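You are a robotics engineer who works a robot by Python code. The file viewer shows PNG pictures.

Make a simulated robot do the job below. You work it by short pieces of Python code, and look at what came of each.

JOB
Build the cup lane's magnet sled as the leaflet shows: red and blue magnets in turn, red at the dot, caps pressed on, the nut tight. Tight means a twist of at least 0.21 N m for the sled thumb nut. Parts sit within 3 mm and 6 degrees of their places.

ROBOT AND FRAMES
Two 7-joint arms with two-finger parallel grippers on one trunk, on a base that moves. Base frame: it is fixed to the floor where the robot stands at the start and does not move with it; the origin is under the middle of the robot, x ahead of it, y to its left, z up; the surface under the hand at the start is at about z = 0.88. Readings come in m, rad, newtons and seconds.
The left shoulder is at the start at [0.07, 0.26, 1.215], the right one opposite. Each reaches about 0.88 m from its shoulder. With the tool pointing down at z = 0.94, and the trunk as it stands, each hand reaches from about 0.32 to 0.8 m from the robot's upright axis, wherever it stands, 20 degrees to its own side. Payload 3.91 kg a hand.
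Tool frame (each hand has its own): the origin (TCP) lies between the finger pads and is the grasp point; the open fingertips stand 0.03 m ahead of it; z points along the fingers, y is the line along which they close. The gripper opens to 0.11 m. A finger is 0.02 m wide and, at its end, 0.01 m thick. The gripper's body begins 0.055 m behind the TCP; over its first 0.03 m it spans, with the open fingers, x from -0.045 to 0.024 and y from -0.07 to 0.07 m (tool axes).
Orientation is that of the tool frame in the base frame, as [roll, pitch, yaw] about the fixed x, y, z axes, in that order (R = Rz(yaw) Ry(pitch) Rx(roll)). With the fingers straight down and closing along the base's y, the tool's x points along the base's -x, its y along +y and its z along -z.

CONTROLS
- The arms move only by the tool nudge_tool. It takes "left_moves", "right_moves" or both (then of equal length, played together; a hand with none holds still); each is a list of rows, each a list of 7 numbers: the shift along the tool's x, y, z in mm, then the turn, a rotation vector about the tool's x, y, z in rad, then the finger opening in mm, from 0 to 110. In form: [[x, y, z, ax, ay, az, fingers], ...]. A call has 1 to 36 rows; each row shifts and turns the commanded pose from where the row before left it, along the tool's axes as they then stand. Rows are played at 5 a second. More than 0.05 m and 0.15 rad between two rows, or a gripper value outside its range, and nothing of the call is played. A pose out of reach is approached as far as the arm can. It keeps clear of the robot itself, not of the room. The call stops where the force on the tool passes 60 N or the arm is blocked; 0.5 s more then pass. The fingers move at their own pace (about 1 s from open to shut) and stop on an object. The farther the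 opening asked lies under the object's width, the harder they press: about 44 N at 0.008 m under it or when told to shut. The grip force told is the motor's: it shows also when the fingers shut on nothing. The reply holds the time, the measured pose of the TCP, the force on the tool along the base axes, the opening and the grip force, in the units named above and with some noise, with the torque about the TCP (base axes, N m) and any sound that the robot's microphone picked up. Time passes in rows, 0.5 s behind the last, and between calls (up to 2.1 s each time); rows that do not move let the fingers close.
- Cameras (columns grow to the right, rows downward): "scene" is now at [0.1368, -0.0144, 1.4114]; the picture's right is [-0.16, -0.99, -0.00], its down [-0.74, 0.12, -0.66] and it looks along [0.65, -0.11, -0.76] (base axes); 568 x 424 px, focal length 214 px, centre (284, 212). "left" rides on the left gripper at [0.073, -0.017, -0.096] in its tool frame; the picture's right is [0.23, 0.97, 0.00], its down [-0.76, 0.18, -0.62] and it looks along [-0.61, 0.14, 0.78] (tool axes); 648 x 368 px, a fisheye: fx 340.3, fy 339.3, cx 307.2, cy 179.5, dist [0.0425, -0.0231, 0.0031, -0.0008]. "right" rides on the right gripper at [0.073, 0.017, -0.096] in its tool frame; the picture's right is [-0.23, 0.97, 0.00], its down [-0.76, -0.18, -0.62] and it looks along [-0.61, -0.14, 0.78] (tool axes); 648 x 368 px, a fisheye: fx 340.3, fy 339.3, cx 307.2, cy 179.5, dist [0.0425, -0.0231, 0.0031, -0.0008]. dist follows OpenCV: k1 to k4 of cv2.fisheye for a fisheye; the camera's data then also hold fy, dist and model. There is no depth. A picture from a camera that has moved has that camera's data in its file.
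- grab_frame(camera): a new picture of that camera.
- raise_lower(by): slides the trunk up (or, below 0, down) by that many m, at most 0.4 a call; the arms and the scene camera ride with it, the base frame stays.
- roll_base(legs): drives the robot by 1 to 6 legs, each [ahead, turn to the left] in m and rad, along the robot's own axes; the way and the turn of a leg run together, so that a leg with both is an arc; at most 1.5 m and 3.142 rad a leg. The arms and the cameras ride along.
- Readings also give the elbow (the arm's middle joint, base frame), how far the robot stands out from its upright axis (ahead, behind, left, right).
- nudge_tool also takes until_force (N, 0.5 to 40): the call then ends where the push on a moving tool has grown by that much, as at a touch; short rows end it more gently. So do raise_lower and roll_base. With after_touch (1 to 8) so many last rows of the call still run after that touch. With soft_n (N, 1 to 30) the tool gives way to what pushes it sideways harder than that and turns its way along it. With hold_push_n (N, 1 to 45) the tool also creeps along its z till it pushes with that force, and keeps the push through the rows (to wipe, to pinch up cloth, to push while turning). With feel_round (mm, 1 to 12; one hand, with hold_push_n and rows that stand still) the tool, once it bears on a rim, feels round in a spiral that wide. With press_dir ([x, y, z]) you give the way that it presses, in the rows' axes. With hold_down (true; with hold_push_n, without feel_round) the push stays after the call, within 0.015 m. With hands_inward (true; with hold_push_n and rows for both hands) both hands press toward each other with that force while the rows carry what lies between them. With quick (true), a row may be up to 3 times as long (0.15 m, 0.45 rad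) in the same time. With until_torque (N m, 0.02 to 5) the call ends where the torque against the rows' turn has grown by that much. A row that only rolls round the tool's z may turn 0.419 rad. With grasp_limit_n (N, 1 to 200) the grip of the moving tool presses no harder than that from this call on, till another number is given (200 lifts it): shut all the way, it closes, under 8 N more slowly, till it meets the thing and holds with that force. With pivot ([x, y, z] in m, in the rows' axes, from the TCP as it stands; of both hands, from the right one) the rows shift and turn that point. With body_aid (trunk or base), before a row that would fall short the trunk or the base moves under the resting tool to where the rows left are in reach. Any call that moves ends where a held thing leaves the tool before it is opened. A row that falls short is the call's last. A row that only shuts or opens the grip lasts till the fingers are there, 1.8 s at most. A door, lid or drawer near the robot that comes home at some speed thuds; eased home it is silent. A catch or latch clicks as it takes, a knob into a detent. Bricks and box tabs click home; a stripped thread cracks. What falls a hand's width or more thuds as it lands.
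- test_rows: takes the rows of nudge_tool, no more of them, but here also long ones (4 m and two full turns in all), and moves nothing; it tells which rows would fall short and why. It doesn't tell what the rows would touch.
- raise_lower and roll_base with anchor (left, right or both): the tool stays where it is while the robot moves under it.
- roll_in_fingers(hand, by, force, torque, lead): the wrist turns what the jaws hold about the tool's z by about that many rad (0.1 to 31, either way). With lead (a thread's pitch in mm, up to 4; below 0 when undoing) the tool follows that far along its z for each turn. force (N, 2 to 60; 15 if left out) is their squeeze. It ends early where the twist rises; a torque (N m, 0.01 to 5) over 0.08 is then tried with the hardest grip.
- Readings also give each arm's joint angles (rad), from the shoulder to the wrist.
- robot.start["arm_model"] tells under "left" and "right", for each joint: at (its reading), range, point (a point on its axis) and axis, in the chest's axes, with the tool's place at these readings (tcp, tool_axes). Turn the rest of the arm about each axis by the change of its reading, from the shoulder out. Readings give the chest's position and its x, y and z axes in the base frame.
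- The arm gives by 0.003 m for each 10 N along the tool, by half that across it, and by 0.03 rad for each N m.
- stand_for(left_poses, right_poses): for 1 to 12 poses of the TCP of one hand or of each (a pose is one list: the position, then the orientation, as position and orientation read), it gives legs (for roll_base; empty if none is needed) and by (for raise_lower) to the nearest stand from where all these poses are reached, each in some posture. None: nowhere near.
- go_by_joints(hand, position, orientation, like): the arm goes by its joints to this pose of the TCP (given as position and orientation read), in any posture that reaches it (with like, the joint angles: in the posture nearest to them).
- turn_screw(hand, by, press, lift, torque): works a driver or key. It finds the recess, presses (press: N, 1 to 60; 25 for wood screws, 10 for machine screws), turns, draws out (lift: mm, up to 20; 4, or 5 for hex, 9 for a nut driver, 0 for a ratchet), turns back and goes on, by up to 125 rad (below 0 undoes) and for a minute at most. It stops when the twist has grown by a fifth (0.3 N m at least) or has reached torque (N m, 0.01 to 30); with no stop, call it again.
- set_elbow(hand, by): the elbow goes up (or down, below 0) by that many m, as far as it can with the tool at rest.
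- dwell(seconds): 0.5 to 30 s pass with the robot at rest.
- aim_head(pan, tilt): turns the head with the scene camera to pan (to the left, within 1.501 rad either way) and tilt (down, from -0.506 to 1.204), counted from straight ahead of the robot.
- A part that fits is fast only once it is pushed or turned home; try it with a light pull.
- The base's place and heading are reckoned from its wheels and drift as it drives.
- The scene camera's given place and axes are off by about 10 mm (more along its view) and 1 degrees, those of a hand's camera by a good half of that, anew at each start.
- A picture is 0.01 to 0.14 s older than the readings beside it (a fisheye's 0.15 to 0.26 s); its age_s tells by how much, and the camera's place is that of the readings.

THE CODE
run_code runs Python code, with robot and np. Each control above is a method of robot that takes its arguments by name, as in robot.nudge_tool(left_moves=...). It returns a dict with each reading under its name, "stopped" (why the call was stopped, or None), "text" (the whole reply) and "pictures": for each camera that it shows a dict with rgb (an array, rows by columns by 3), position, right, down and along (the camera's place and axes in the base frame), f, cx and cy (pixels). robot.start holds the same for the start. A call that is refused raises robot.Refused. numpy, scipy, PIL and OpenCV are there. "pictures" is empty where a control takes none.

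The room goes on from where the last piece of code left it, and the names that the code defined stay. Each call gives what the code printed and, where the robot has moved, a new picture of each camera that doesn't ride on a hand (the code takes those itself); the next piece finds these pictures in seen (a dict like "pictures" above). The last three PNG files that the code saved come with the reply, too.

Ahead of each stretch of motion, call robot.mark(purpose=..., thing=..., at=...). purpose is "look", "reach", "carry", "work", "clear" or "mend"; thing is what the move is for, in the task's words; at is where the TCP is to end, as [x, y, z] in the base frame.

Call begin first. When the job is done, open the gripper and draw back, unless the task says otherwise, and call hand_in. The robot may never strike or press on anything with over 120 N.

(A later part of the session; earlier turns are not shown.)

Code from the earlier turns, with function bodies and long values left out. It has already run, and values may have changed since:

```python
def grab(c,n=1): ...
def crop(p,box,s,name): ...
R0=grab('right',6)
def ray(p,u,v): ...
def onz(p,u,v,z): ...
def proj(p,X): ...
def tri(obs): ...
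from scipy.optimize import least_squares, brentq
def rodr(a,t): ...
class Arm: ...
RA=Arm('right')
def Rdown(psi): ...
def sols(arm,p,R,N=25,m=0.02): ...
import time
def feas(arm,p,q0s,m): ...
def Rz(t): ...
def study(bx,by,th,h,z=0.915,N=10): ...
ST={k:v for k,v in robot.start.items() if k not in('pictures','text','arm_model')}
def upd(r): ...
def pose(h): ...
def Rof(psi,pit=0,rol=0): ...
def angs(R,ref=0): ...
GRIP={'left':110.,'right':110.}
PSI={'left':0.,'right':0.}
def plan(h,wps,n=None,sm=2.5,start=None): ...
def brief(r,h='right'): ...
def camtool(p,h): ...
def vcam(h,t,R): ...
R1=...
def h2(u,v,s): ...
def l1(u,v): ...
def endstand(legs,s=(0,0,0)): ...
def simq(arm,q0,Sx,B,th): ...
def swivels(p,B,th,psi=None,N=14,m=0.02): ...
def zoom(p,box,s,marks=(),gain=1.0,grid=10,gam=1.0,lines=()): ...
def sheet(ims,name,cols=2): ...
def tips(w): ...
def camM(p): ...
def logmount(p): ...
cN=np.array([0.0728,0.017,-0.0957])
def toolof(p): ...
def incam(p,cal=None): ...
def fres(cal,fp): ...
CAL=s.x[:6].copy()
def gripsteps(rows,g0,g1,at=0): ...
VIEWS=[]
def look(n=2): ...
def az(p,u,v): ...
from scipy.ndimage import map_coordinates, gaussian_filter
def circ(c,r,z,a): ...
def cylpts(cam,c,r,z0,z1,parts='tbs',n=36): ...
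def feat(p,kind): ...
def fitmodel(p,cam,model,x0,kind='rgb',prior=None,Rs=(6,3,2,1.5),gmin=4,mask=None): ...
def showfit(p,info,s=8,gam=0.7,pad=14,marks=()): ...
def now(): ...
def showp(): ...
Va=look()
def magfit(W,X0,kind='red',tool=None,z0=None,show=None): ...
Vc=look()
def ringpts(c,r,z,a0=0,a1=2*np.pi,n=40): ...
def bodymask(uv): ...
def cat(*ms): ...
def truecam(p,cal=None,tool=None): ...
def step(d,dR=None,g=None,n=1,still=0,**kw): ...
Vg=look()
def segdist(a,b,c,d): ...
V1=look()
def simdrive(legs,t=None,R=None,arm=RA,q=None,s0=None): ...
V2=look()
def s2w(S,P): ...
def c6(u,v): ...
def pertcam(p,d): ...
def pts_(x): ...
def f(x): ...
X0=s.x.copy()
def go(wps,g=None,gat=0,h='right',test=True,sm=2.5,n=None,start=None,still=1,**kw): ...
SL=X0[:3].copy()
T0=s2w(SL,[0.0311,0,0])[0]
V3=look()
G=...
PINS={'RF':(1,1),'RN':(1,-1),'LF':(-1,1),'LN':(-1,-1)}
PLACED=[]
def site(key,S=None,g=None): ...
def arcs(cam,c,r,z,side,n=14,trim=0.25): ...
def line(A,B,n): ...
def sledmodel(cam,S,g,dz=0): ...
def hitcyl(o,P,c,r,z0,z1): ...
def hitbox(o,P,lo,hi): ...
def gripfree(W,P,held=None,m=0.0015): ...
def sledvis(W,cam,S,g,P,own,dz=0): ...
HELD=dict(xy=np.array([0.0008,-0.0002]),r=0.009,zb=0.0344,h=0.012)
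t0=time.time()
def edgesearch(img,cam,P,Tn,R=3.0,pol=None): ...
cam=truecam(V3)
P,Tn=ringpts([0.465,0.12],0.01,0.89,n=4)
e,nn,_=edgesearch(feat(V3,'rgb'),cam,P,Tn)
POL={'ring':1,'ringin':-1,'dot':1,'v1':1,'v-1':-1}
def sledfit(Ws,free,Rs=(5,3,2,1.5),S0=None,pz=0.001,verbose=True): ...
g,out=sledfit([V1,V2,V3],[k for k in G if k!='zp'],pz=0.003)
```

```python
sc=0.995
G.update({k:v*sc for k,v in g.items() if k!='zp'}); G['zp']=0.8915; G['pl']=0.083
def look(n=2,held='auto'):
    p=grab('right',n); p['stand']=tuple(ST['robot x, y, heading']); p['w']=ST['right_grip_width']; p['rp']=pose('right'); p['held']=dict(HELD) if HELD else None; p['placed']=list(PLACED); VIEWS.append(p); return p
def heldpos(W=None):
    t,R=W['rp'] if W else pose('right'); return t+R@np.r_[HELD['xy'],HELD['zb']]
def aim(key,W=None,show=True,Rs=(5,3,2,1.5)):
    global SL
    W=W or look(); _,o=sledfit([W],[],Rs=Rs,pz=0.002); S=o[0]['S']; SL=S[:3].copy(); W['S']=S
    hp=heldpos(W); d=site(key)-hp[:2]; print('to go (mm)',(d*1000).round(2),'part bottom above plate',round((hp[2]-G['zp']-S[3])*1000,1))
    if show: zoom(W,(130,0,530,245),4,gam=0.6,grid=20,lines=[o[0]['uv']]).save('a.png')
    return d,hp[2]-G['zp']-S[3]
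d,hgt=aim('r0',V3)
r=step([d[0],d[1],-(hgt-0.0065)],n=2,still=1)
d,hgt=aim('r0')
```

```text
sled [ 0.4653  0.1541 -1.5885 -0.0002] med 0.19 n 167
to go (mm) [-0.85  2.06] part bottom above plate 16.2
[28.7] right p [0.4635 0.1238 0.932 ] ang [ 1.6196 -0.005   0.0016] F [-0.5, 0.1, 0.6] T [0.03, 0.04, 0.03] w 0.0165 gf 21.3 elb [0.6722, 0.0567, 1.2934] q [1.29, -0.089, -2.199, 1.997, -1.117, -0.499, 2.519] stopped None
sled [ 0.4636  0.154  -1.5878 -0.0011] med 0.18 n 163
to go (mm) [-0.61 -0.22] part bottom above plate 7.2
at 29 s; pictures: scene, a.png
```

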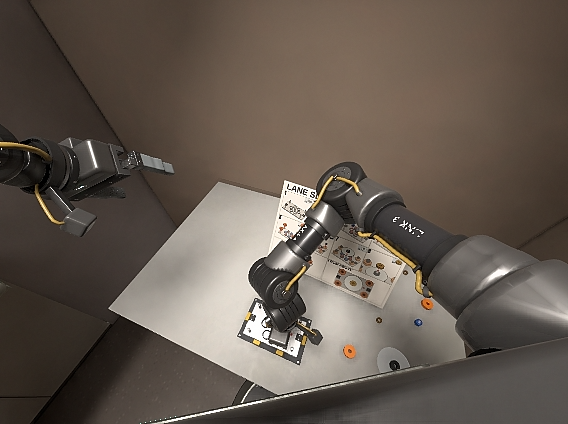

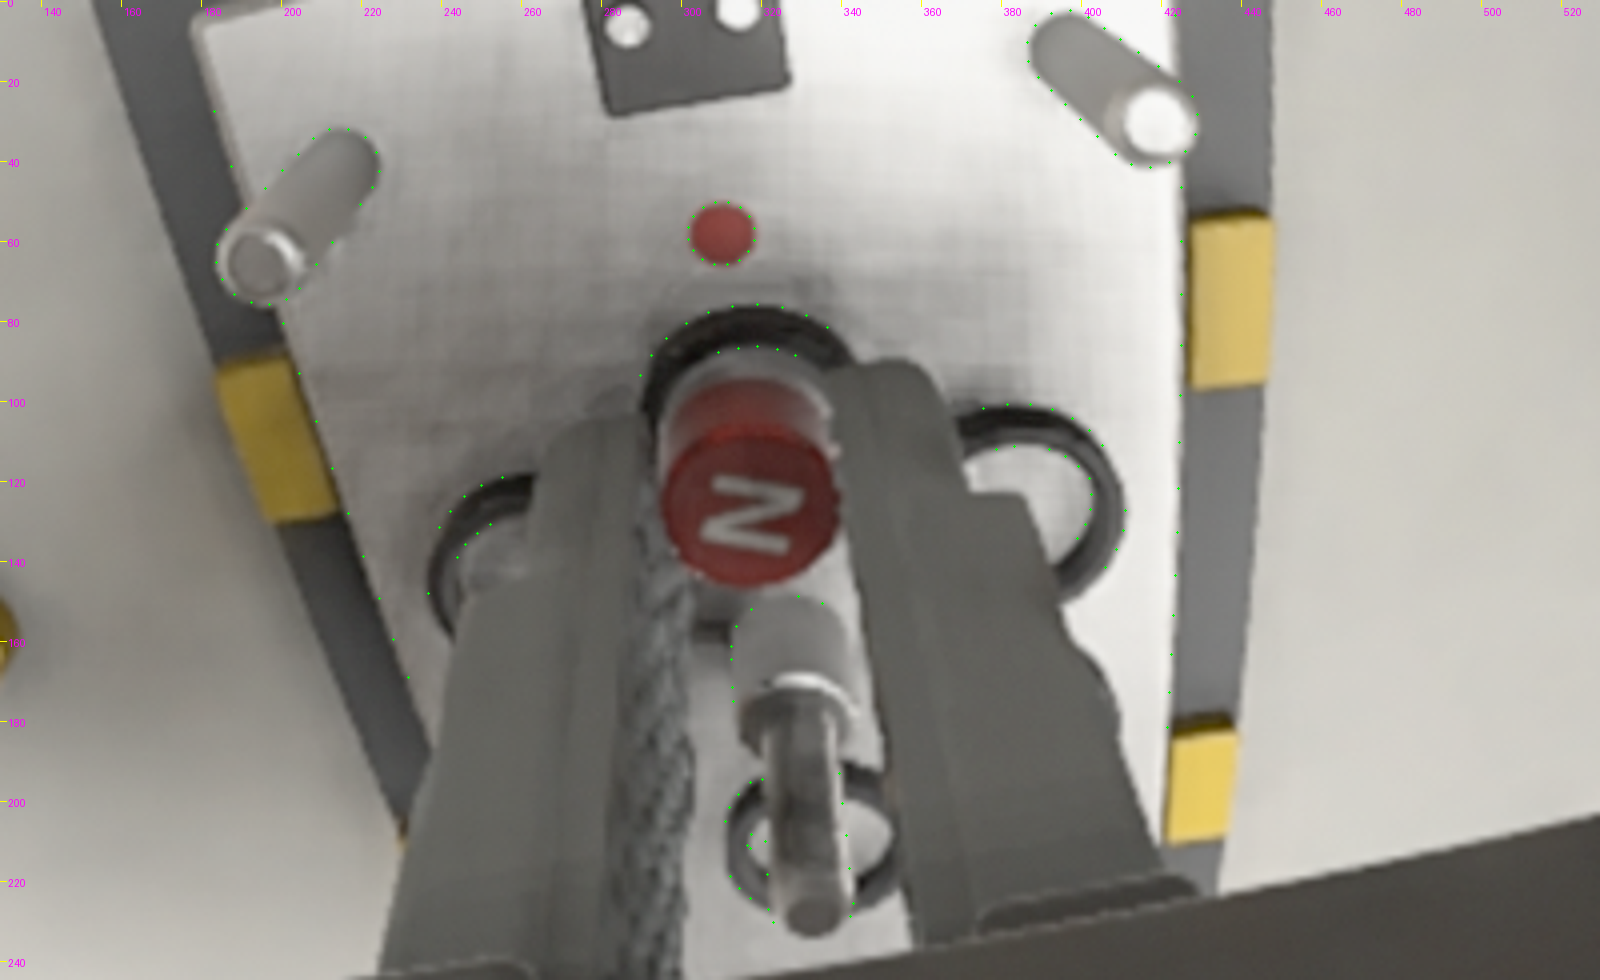

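```python
def lower(d,depth,f=3.0,rate=1.5,first=1.0,**kw):
    t,R=pose('right'); g=float(GRIP['right']); rows=[[*map(float,R.T@np.array([d[0]*1000,d[1]*1000,-first])),0,0,0,g]]
    n=int(np.ceil((depth*1000-first)/rate)); rows+=[[*map(float,R.T@np.array([0,0,-rate])),0,0,0,g] for i in range(n)]
    r=upd(robot.nudge_tool(right_moves=rows,until_force=f,**kw)); brief(r); 
    for l in r['text'].split('\n'):
        if 'sound' in l or 'heard' in l or 'click' in l: print(l)
    return r
r=lower(d,hgt+0.003)
d,hgt=aim('r0')
```

```text
[29.9] right p [0.4639 0.1234 0.9309] ang [ 1.6196 -0.004  -0.0006] F [-0.4, -0.9, 0.1] T [0.0, 0.03, 0.01] w 0.0165 gf 21.6 elb [0.6712, 0.0575, 1.2895] q [1.281, -0.087, -2.196, 1.988, -1.122, -0.501, 2.513] stopped stopped in row 4 (right hand): the force on the tool changed by as much as was asked; the commanded pose now lies on the row's line, as far along as the tool got
sled [ 0.4643  0.1532 -1.5881  0.0021] med 0.21 n 153
to go (mm) [-0.39 -0.58] part bottom above plate 2.9
at 30 s; pictures: scene, a.png
```

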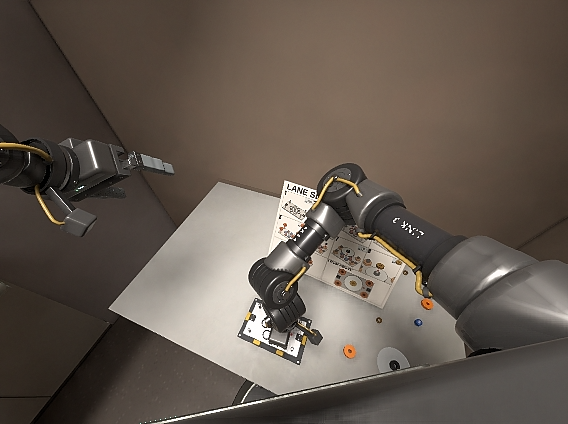

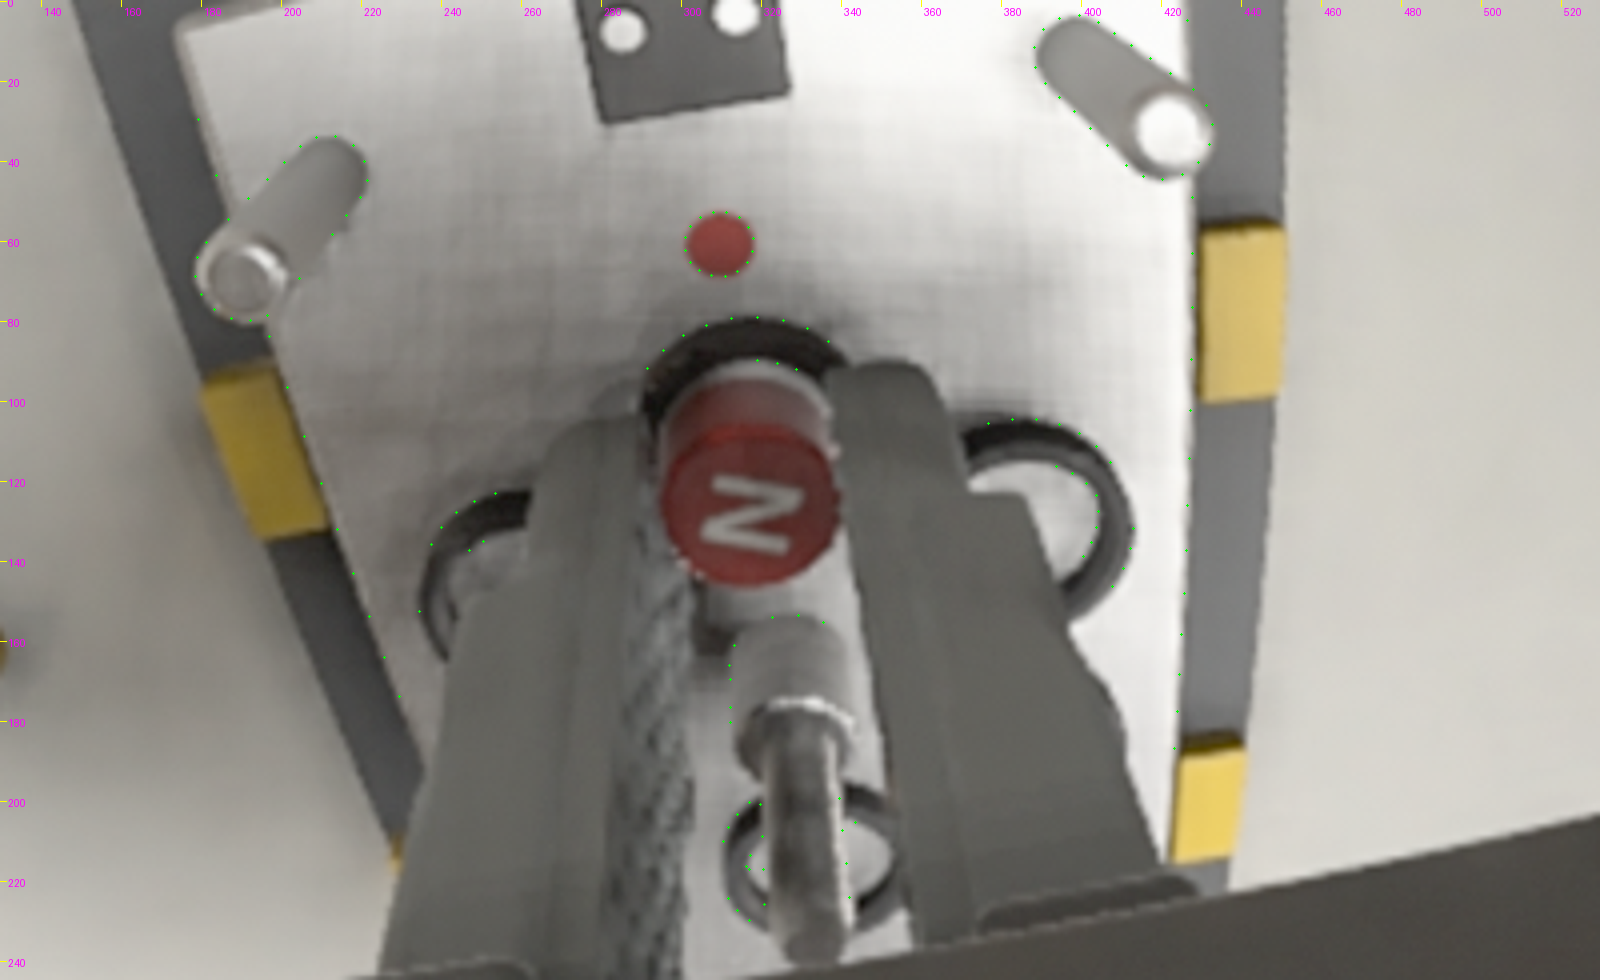

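```python
r=lower(d*1.2,hgt+0.004,f=7,rate=1.2,first=0.2)
d,hgt=aim('r0')
```

```text
[31.2] right p [0.464  0.1231 0.9309] ang [ 1.6196 -0.005   0.0016] F [0.1, -0.8, 1.2] T [0.0, -0.01, 0.03] w 0.0165 gf 21.0 elb [0.6739, 0.0557, 1.2921] q [1.281, -0.086, -2.194, 1.99, -1.124, -0.503, 2.512] stopped stopped in row 4 (right hand): the force on the tool changed by as much as was asked; the commanded pose now lies on the row's line, as far along as the tool got
sled [ 0.4643  0.153  -1.5884  0.0021] med 0.2 n 152
to go (mm) [-0.45 -0.49] part bottom above plate 2.9
at 31 s; pictures: scene, a.png
```

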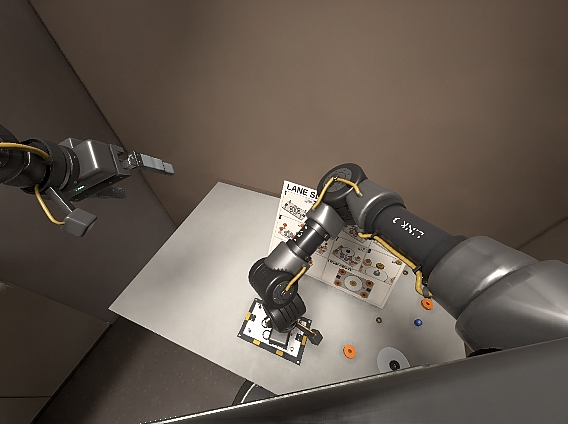

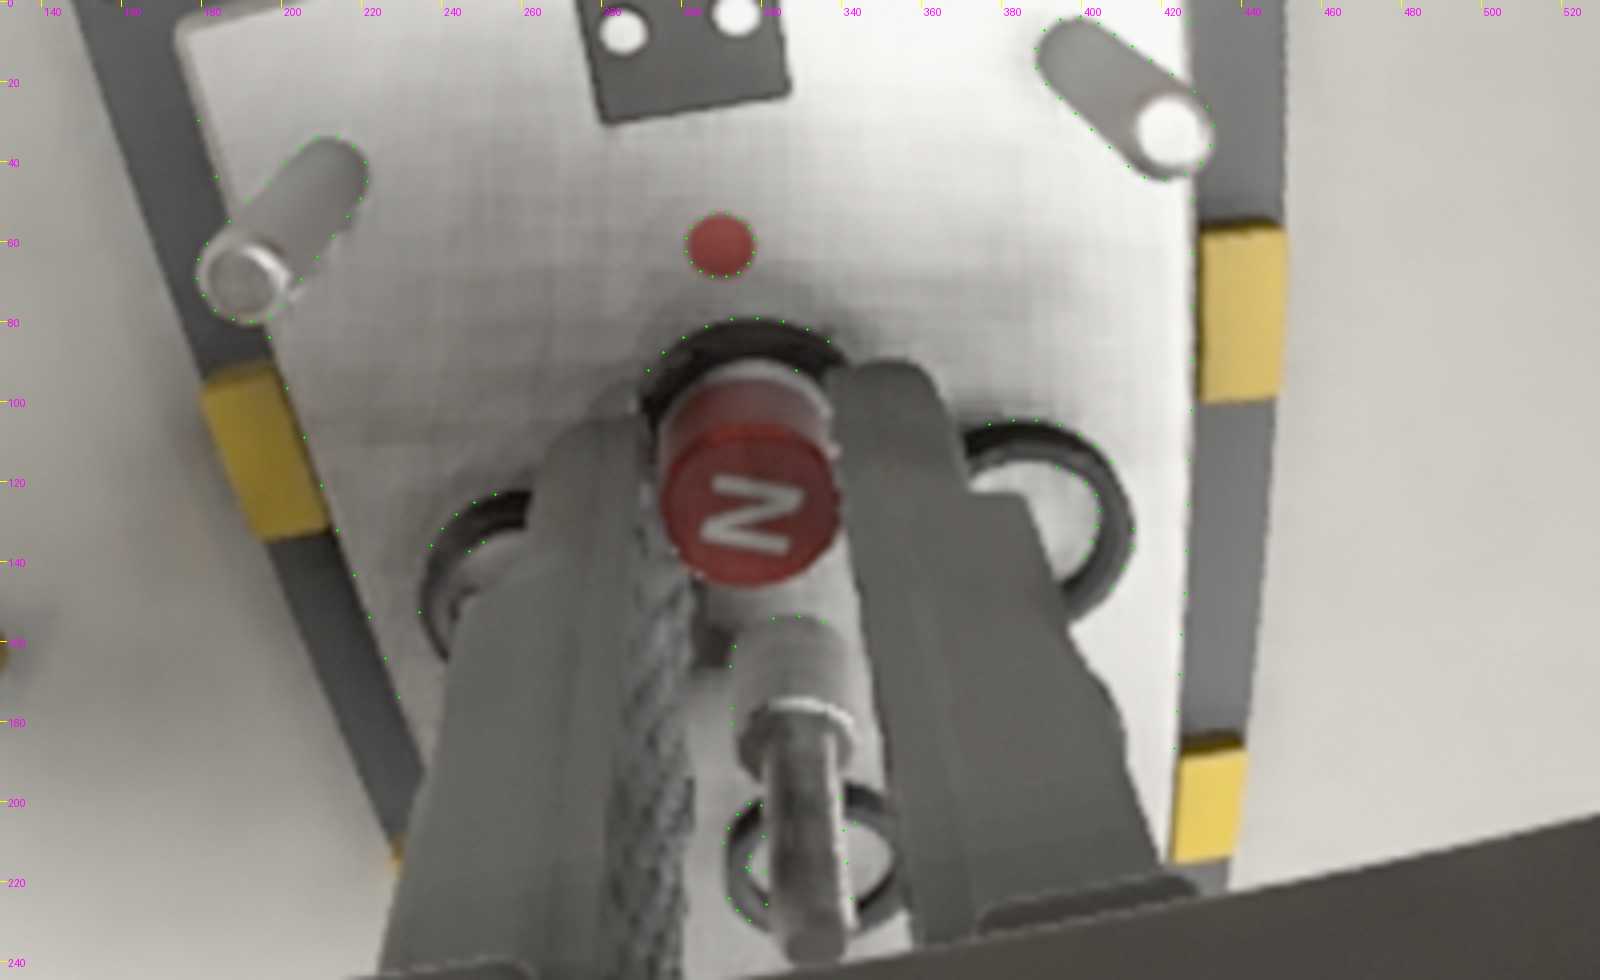

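```python
Vh=VIEWS[-1]
robot.mark(purpose='clear',thing='red magnet',at=list(map(float,ST['right_position'])))
r=step([0,0,0],g=26,still=1); HELD_mag=dict(HELD); HELD=None; PLACED.append(('r0',0.009,0,0.012))
Vo=look(); sheet([zoom(W,(270,65,365,175),8,gam=0.6) for W in [Vh,Vo]],'a.png')
```

```text
[32.4] right p [0.4637 0.1238 0.9313] ang [ 1.6196 -0.005  -0.0006] F [-0.5, 0.2, -0.1] T [0.02, -0.01, 0.02] w 0.0257 gf 0.2 elb [0.6696, 0.0594, 1.2889] q [1.279, -0.087, -2.196, 1.99, -1.124, -0.504, 2.515] stopped None
at 32 s; pictures: scene, a.png
```

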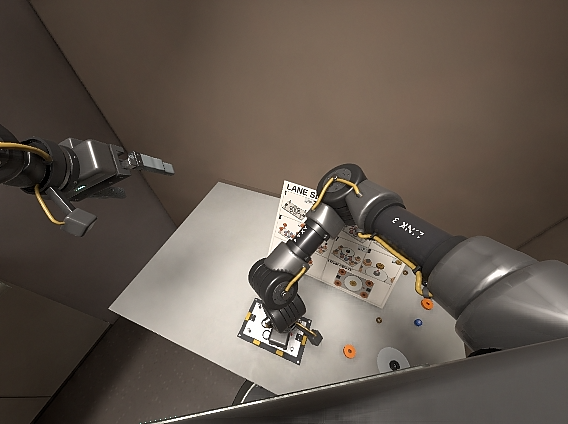

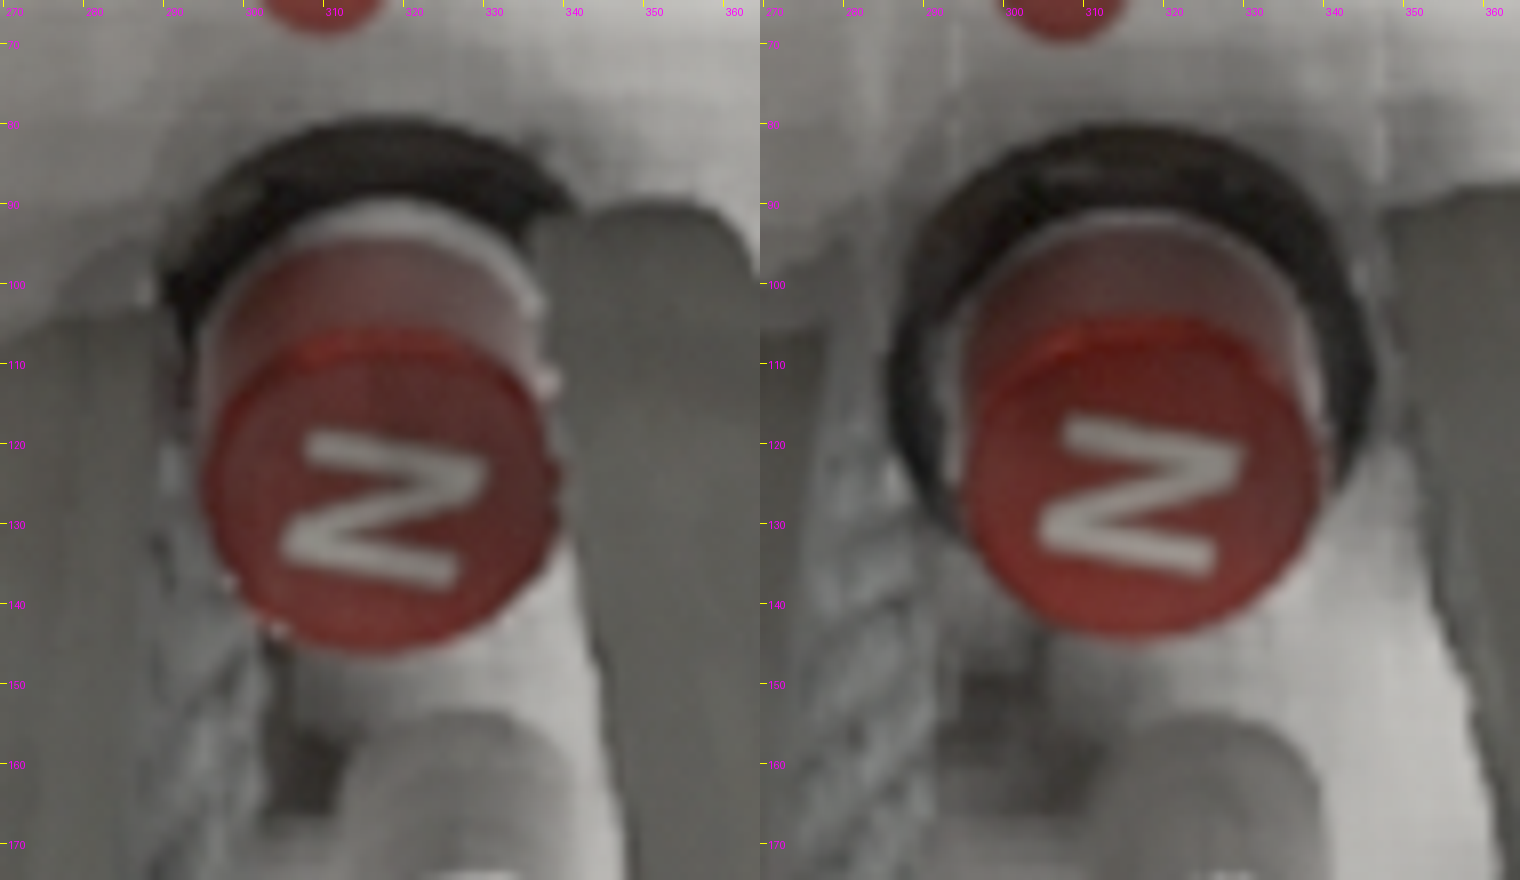

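```python
def fitmodel(p,cam,model,x0,kind='rgb',prior=None,Rs=(6,3,2,1.5),gmin=4,mask=None,pol=None):
    img=feat(p,kind); x=np.array(x0,float); x0=x.copy()
    for R in Rs:
        P,Tn=model(x); e,nn,g=edgesearch(img,cam,P,Tn,R,pol); w=(g>gmin)*1.0
        if mask is not None: w*=mask(P)
        def f(y):
            r=((proj(cam,model(y)[0])-e)*nn).sum(1)*w
            return r if prior is None else np.r_[r,(y-x0)/np.array(prior)*0.5]
        s=least_squares(f,x,x_scale=0.001,loss='soft_l1',f_scale=0.4); x=s.x
    r=s.fun[:len(w)][w>0]
    return x,dict(rms=float(np.sqrt(np.mean(np.minimum(r**2,4)))),n=int(w.sum()),e=e[w>0],uv=proj(cam,model(x)[0])[w>0])
# flipped tool frame: x=tool x, y=-tool y, z=-tool z (z up)
FL=np.diag([1,-1,-1.])
def flcam(W): return truecam(W,tool=(np.zeros(3),FL))
ims=[]
for W in [Vc,Vg,Vh,Vo]:
    cam=flcam(W)
    x,inf=fitmodel(W,cam,lambda y:cylpts(cam,y[:2],0.009,y[2]-y[3],y[2],'tbs'),[0.0005,0,-0.022 if W is not Vc else -0.018,0.0135],'rgb',Rs=(5,3,2,1.5))
    print((x*1000).round(2),inf['rms']); ims.append(showfit(W,inf,6))
sheet(ims,'a.png',4)
for W in [Vh,Vo]:
    _,o=sledfit([W],[],pz=0.005); S=o[0]['S']; t,R=W['rp']; print('ring floor in flipped tool',(FL@R.T@(np.r_[site('r0',S),G['zp']+S[3]]-t)*1000).round(2))
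```

```text
[ -0.4   -0.87 -16.56  13.26] 0.8362799277853226
[ -2.44   0.87 -27.15  12.48] 0.7325397710295292
[ -1.42   0.65 -25.44  16.28] 0.7599460769623437
[  3.33  -0.01 -19.45  10.55] 0.46048345698657156
sled [ 0.4643  0.153  -1.5884  0.0021] med 0.2 n 152
ring floor in flipped tool [  1.29  -0.27 -37.29]
sled [ 0.465   0.1539 -1.5885  0.0026] med 0.26 n 152
ring floor in flipped tool [  1.11   0.67 -37.24]
at 32 s; pictures: a.png
```

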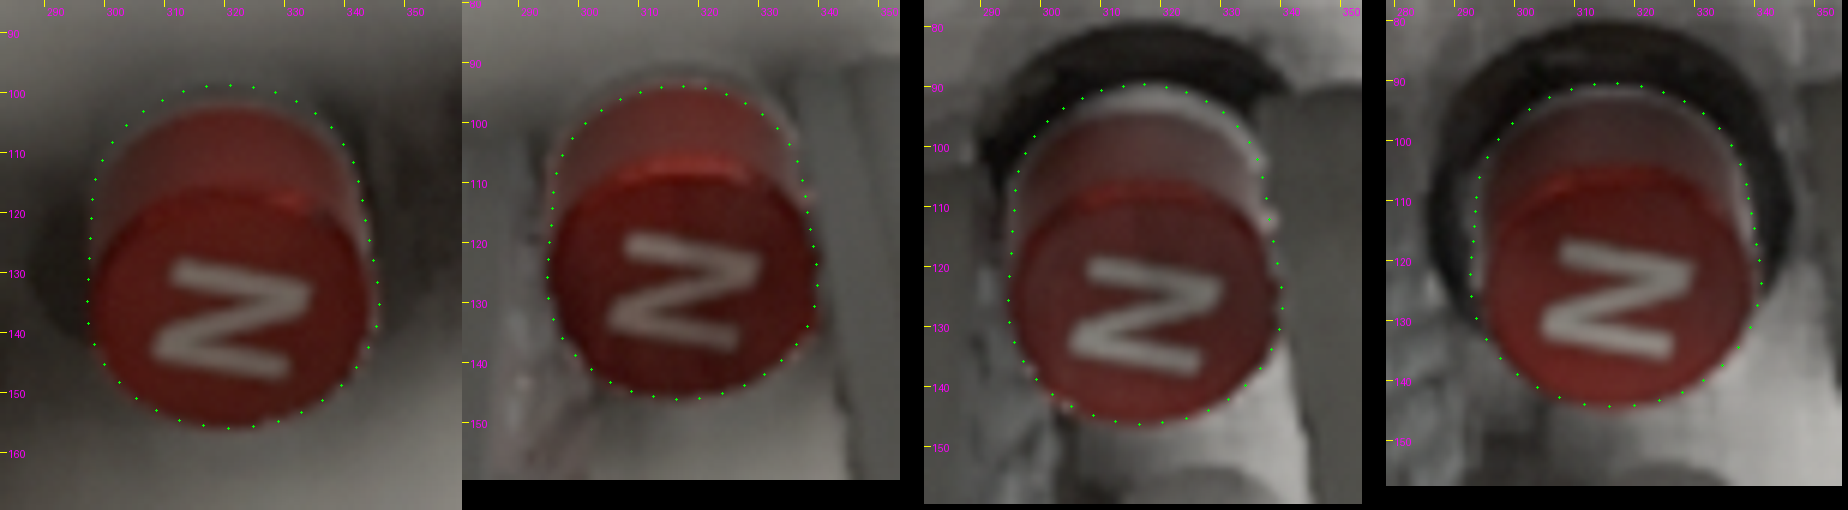

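```python
def topface(W,c,z,ang,ch=1,n=41,rad=0.0066):
    gx=np.linspace(-rad,rad,n); X,Y=np.meshgrid(gx,gx); m=X**2+Y**2<=rad**2
    x=c[0]+np.cos(ang)*X[m]-np.sin(ang)*Y[m]; y=c[1]+np.sin(ang)*X[m]+np.cos(ang)*Y[m]
    uv=proj(flcam(W),np.stack([x,y,np.full_like(x,z)],1)); v=map_coordinates(W['rgb'][...,ch].astype(float),[uv[:,1],uv[:,0]],order=3)
    return (v-v.mean())/v.std()
ref=topface(Vc,[-0.0007,-0.0008],-0.0164,0)
for nm,W,x0 in [('Va',Va,[0.002,0,-0.026,0]),('Vg',Vg,[0.0015,0.0002,-0.021,0]),('Vh',Vh,[0.0015,0.0002,-0.021,0]),('Vo',Vo,[0.0015,0.0002,-0.023,0])]:
    s=least_squares(lambda y:topface(W,y[:2],y[2],y[3])-ref,x0,x_scale=[1e-3,1e-3,1e-3,0.05]); print(nm,(s.x[:3]*1000).round(2),s.x[3].round(3),np.sqrt(np.mean(s.fun**2)).round(3))
```

```text
Va [ -0.22  -1.6  -26.94] -0.001 0.09
Vg [  0.78   0.18 -21.6 ] 0.003 0.173
Vh [  1.08   0.12 -21.04] 0.001 0.259
Vo [  0.85   0.22 -22.73] -0.002 0.281
at 32 s; pictures: none, as the robot has not moved
```

```python
sc=0.996
for k in G:
    if k!='zp': G[k]*=sc
G['zp']=0.8925
def ikq3(p,R,q,q3):
    old=RA.rng.copy(); RA.rng[2]=[q3-1e-6,q3+1e-6]; RA.rng[6]=[-9,9]
    try: return RA.ik(p,R,q,n=40)
    finally: RA.rng[:]=old
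def chest():
    return np.array(ST['chest position']),np.array(ST['chest axes']).T
LEAF=np.array([[0.628,-0.156,0.88],[0.690,0.268,0.88],[0.858,0.26,1.158],[0.782,-0.17,1.16]])
uu,vv=np.meshgrid(np.linspace(0,1,60),np.linspace(0,1,45)); uu=uu.ravel()[:,None];vv=vv.ravel()[:,None]
LP=(LEAF[0]*(1-uu)+LEAF[1]*uu)*(1-vv)+(LEAF[3]*(1-uu)+LEAF[2]*uu)*vv
# support strut behind the leaflet
STR=np.array([[a*0.835+(1-a)*0.765,y,a*0.88+(1-a)*1.1] for a in np.linspace(0,1,25) for y in np.linspace(-0.055,0.15,20)])
LP=np.vstack([LP,STR])
from scipy.spatial import cKDTree
LTREE=cKDTree(LP); WALLY=-0.578; WALLX=0.992
def bodypts(t,R,P,w):
    S=[];N=[]
    def seg(a,b,r,n,nm):
        for f in np.linspace(0,1,n): S.append(np.r_[a+(b-a)*f,r]);N.append(nm)
    seg(P[2],P[3],0.068,6,'upper');seg(P[3],P[3],0.082,1,'elbow');seg(P[3],P[4],0.05,8,'fore');seg(P[4],P[5],0.06,3,'wrist');seg(P[5],t-R[:,2]*0.11,0.05,3,'wrist2')
    for x in(-0.04,0.02):
        for y in(-0.068,-0.03,0.03,0.068):
            for z in(-0.06,-0.085,-0.11): S.append(np.r_[t+R@[x,y,z],0.008]);N.append('grip')
    S.append(np.r_[t+R@[0.075,0.015,-0.105],0.036]);N.append('cam')
    for sg in(-1,1):
        for z in(0.025,0,-0.03): S.append(np.r_[t+R@[0,sg*(w/2+0.006),z],0.012]);N.append('finger')
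    return np.array(S),N
def check(Sx,w=None,verbose=False,BQ=None):
    B,Q=BQ or chest(); q=np.array(ST['right_joint angles']); w=(w or GRIP['right'])/1000; worst={'leaf':(9,),'wy':(9,),'wx':(9,)}; q7=[];errs=[]
    for i,s in enumerate(Sx):
        R=Rof(*s[3:6]); q3=-2.15
        for it in range(4):
            q,e,P=ikq3(Q.T@(s[:3]-B),Q.T@R,q,q3); m3=q3+2.566; m5=q[4]+1.466
            if m5>m3-0.08: break
            q3=max(q3-(m3-0.05-m5)*0.5,-2.55)
        P=P@Q.T+B; Sp,N=bodypts(s[:3],R,P,w)
        for nm,dd in [('leaf',LTREE.query(Sp[:,:3])[0]-Sp[:,3]),('wy',Sp[:,1]-Sp[:,3]-WALLY),('wx',WALLX-Sp[:,0]-Sp[:,3])]:
            k=dd.argmin()
            if dd[k]<worst[nm][0]: worst[nm]=(round(float(dd[k]),3),N[k],i)
        q7.append(q[6]);errs.append(e)
        if verbose: print(i,s[:4].round(3),q.round(2),round(e,4),P[3].round(3))
    print('clearance',worst,'q7',round(min(q7),2),round(max(q7),2),'ik',round(max(errs),4),'rows',len(Sx)); return worst
t,R=pose('right')
wps=[dict(p=t+[0,-0.003,0.05],v=0.025),dict(p=[0.56,0.0,0.985]),dict(p=[0.62,-0.16,0.985]),dict(p=[0.70,-0.25,0.99],psi=1.5),dict(p=[0.78,-0.28,1.0]),dict(p=[0.862,-0.29,1.01],psi=1.5)]
rows,Sx=plan('right',wps); check(Sx,40,True); print(robot.test_rows(right_moves=rows)['text'])
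```

```text
0 [0.464 0.124 0.936 1.62 ] [ 1.29 -0.09 -2.19  2.01 -1.13 -0.5   2.53] 0.0 [0.672 0.059 1.296]
1 [0.464 0.123 0.951 1.62 ] [ 1.34 -0.1  -2.19  2.05 -1.13 -0.48  2.58] 0.0 [0.673 0.066 1.312]
2 [0.469 0.115 0.97  1.62 ] [ 1.4  -0.1  -2.19  2.12 -1.13 -0.46  2.63] 0.0 [0.679 0.067 1.333]
3 [0.483 0.097 0.981 1.62 ] [ 1.42 -0.04 -2.19  2.19 -1.13 -0.47  2.63] 0.0 [0.694 0.049 1.342]
4 [0.507 0.067 0.983 1.62 ] [ 1.42  0.08 -2.2   2.25 -1.14 -0.51  2.57] 0.0 [0.718 0.011 1.341]
5 [0.531 0.036 0.984 1.62 ] [ 1.41  0.22 -2.2   2.29 -1.14 -0.54  2.46] 0.0 [ 0.739 -0.037  1.339]
6 [0.553 0.003 0.985 1.62 ] [ 1.41  0.37 -2.19  2.33 -1.14 -0.57  2.34] 0.0 [ 0.754 -0.091  1.338]
7 [ 0.571 -0.032  0.985  1.62 ] [ 1.39  0.52 -2.19  2.35 -1.14 -0.6   2.21] 0.0 [ 0.761 -0.148  1.337]
8 [ 0.586 -0.069  0.985  1.62 ] [ 1.37  0.68 -2.17  2.37 -1.13 -0.62  2.06] 0.0 [ 0.759 -0.209  1.337]
9 [ 0.6   -0.106  0.985  1.62 ] [ 1.35  0.85 -2.15  2.37 -1.11 -0.62  1.88] 0.0 [ 0.747 -0.273  1.341]
10 [ 0.615 -0.142  0.985  1.615] [ 1.36  1.01 -2.15  2.35 -1.05 -0.6   1.68] 0.0 [ 0.727 -0.329  1.352]
11 [ 0.636 -0.175  0.986  1.594] [ 1.38  1.15 -2.15  2.3  -1.01 -0.54  1.5 ] 0.0 [ 0.703 -0.375  1.365]
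12 [ 0.661 -0.206  0.988  1.559] [ 1.41  1.26 -2.15  2.23 -0.98 -0.46  1.36] 0.0 [ 0.68  -0.408  1.377]
13 [ 0.688 -0.234  0.99   1.524] [ 1.45  1.34 -2.15  2.13 -0.97 -0.37  1.24] 0.0 [ 0.662 -0.429  1.385]
14 [ 0.72  -0.255  0.993  1.504] [ 1.5   1.37 -2.15  2.02 -0.97 -0.28  1.14] 0.0 [ 0.654 -0.438  1.391]
15 [ 0.756 -0.27   0.997  1.5  ] [ 1.54  1.37 -2.15  1.9  -0.98 -0.19  1.05] 0.0 [ 0.656 -0.436  1.395]
16 [ 0.794 -0.28   1.002  1.5  ] [ 1.57  1.34 -2.15  1.76 -0.99 -0.1   0.97] 0.0 [ 0.666 -0.427  1.398]
17 [ 0.831 -0.286  1.006  1.5  ] [ 1.58  1.28 -2.15  1.61 -1.   -0.02  0.9 ] 0.0 [ 0.679 -0.412  1.4  ]
18 [ 0.854 -0.289  1.009  1.5  ] [ 1.58  1.24 -2.15  1.51 -1.    0.04  0.86] 0.0 [ 0.689 -0.4    1.4  ]
19 [ 0.862 -0.29   1.01   1.5  ] [ 1.58  1.23 -2.15  1.47 -1.    0.06  0.84] 0.0 [ 0.692 -0.396  1.4  ]
clearance {'leaf': (-0.004, 'grip', 12), 'wy': (0.058, 'elbow', 14), 'wx': (0.051, 'grip', 19)} q7 0.84 2.63 ik 0.0 rows 20
every row is in reach
at 32 s; pictures: scene
```

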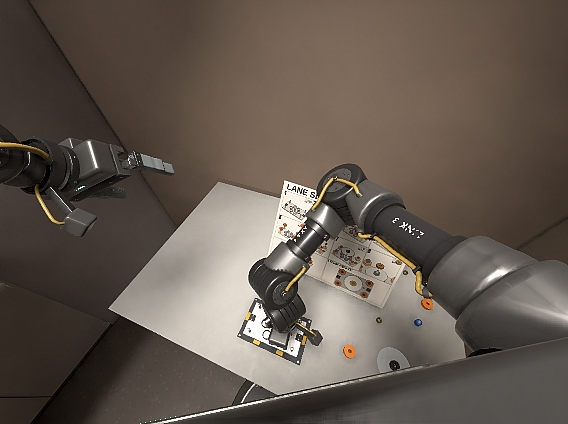

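```python
for c1,c2,c3,ps in [([0.575,-0.10,0.97],[0.61,-0.225,0.97],[0.70,-0.285,0.98],1.5),([0.57,-0.08,0.97],[0.60,-0.21,0.97],[0.69,-0.275,0.975],1.5),([0.57,-0.08,0.97],[0.61,-0.21,0.97],[0.69,-0.275,0.975],1.2)]:
    wps=[dict(p=t+[0,-0.003,0.045],v=0.025),dict(p=c1,psi=ps),dict(p=c2),dict(p=c3),dict(p=[0.862,-0.29,1.01],psi=1.45)]
    rows,Sx=plan('right',wps); check(Sx,40); print(robot.test_rows(right_moves=rows)['text'])
```

```text
clearance {'leaf': (0.024, 'grip', 11), 'wy': (0.042, 'elbow', 14), 'wx': (0.05, 'grip', 20)} q7 0.89 2.65 ik 0.0 rows 21
every row is in reach
clearance {'leaf': (0.022, 'grip', 12), 'wy': (0.047, 'elbow', 14), 'wx': (0.05, 'grip', 20)} q7 0.89 2.65 ik 0.0 rows 21
every row is in reach
clearance {'leaf': (0.019, 'grip', 11), 'wy': (0.047, 'elbow', 14), 'wx': (0.05, 'grip', 20)} q7 0.89 2.72 ik 0.0 rows 21
every row is in reach
at 32 s; pictures: scene
```

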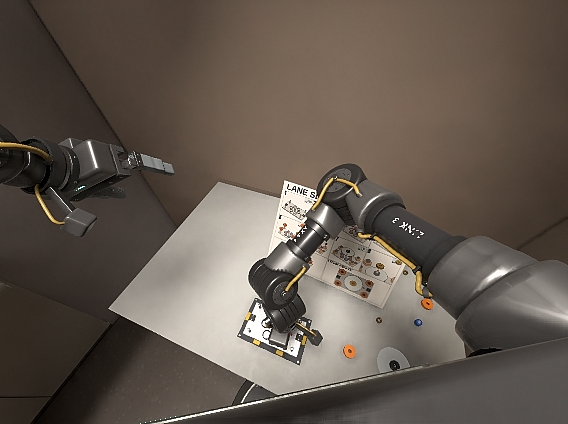

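```python
edge=lambda a,b: a+(b-a)*np.linspace(0,1,40)[:,None]
E=np.vstack([edge(LEAF[0],LEAF[3]),edge(LEAF[0],LEAF[1]),edge(LEAF[3],LEAF[2])])
Sn=grab('scene',2)
ims=[zoom(W,(330,0,648,300),2,lines=[proj(truecam(W),E)],grid=0) for W in [R0,R1]]+[zoom(V2,(0,0,318,300),2,lines=[proj(truecam(V2),E)],grid=0),zoom(Sn,(250,160,460,360),3,lines=[proj(Sn,E)],grid=0)]
sheet(ims,'a.png',2)
wps=[dict(p=t+[0,-0.003,0.045],v=0.025),dict(p=[0.565,-0.08,0.972],psi=1.5),dict(p=[0.595,-0.23,0.972]),dict(p=[0.69,-0.295,0.98]),dict(p=[0.862,-0.29,1.01],psi=1.45)]
rows,Sx=plan('right',wps); check(Sx,40); print(robot.test_rows(right_moves=rows)['text'])
```

```text
clearance {'leaf': (0.035, 'grip', 12), 'wy': (0.033, 'elbow', 15), 'wx': (0.05, 'grip', 21)} q7 0.89 2.66 ik 0.0 rows 22
every row is in reach
at 32 s; pictures: scene, a.png
```

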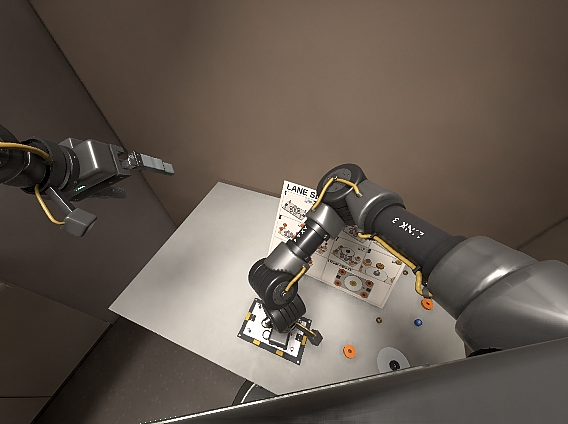

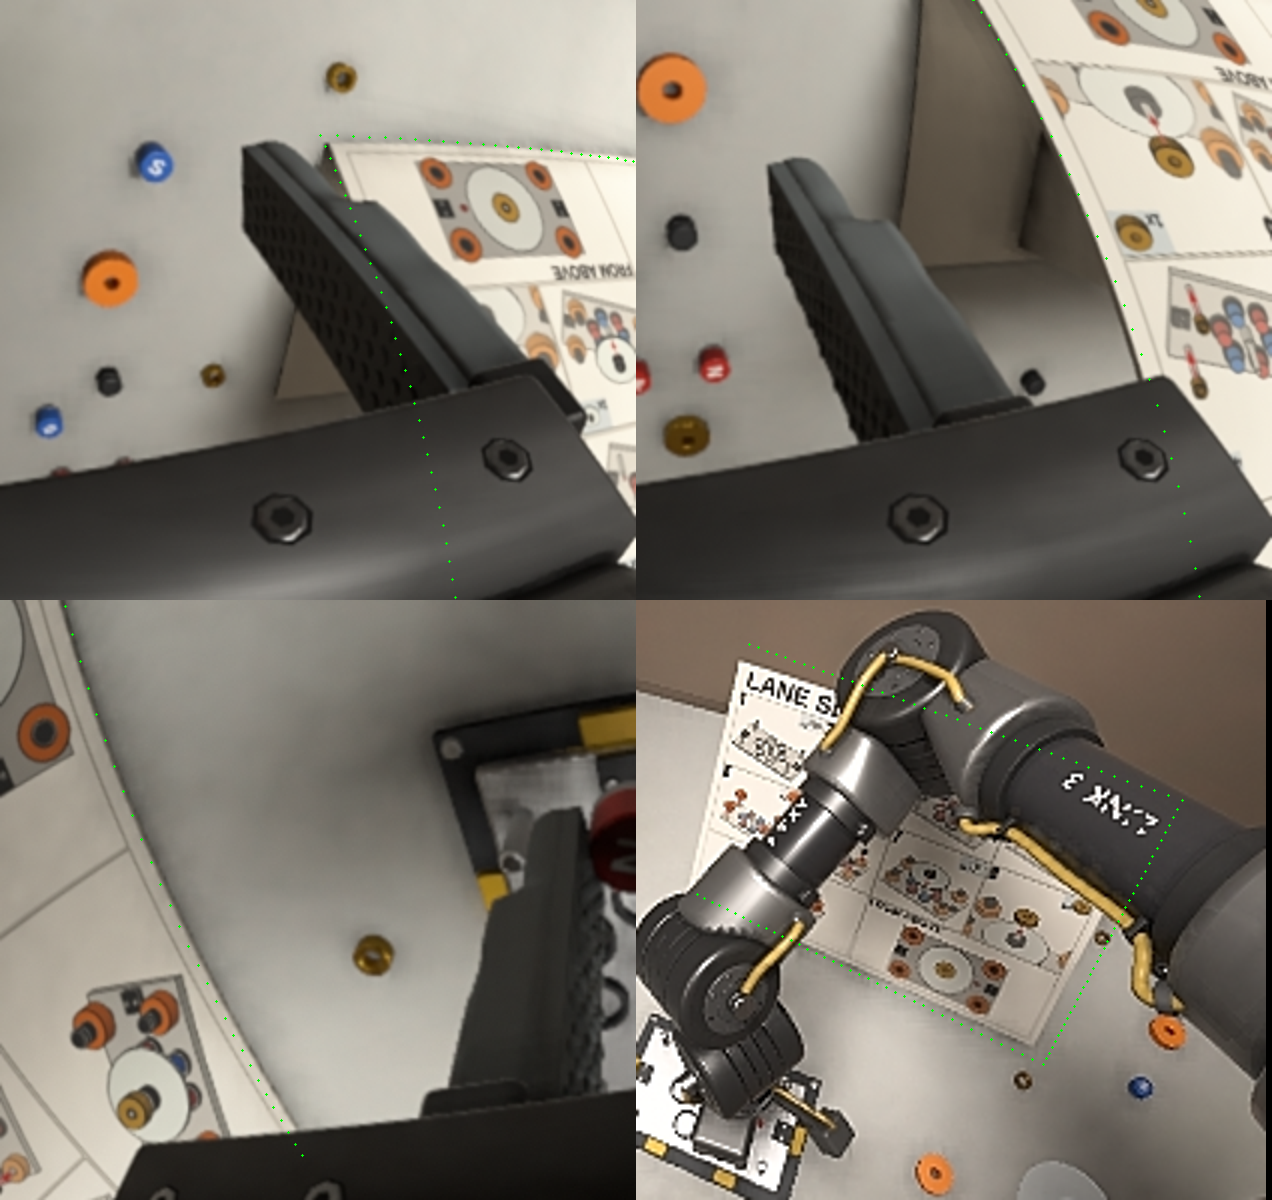

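```python
robot.mark(purpose='reach',thing='red magnet',at=[0.862,-0.29,0.914])
r=go(wps,g=36,gat=3)
W1=look(); crop(W1,(0,0,648,368),2.5,'a.png')
```

```text
[37.3] right p [ 0.8611 -0.2899  1.0109] ang [ 1.4556 -0.001   0.0006] F [0.5, 1.3, -0.2] T [-0.01, -0.01, -0.02] w 0.0356 gf 0.1 elb [0.6855, -0.4024, 1.3875] q [1.44, 1.251, -1.936, 1.459, -1.082, 0.012, 0.845] stopped None
at 37 s; pictures: scene, a.png
```

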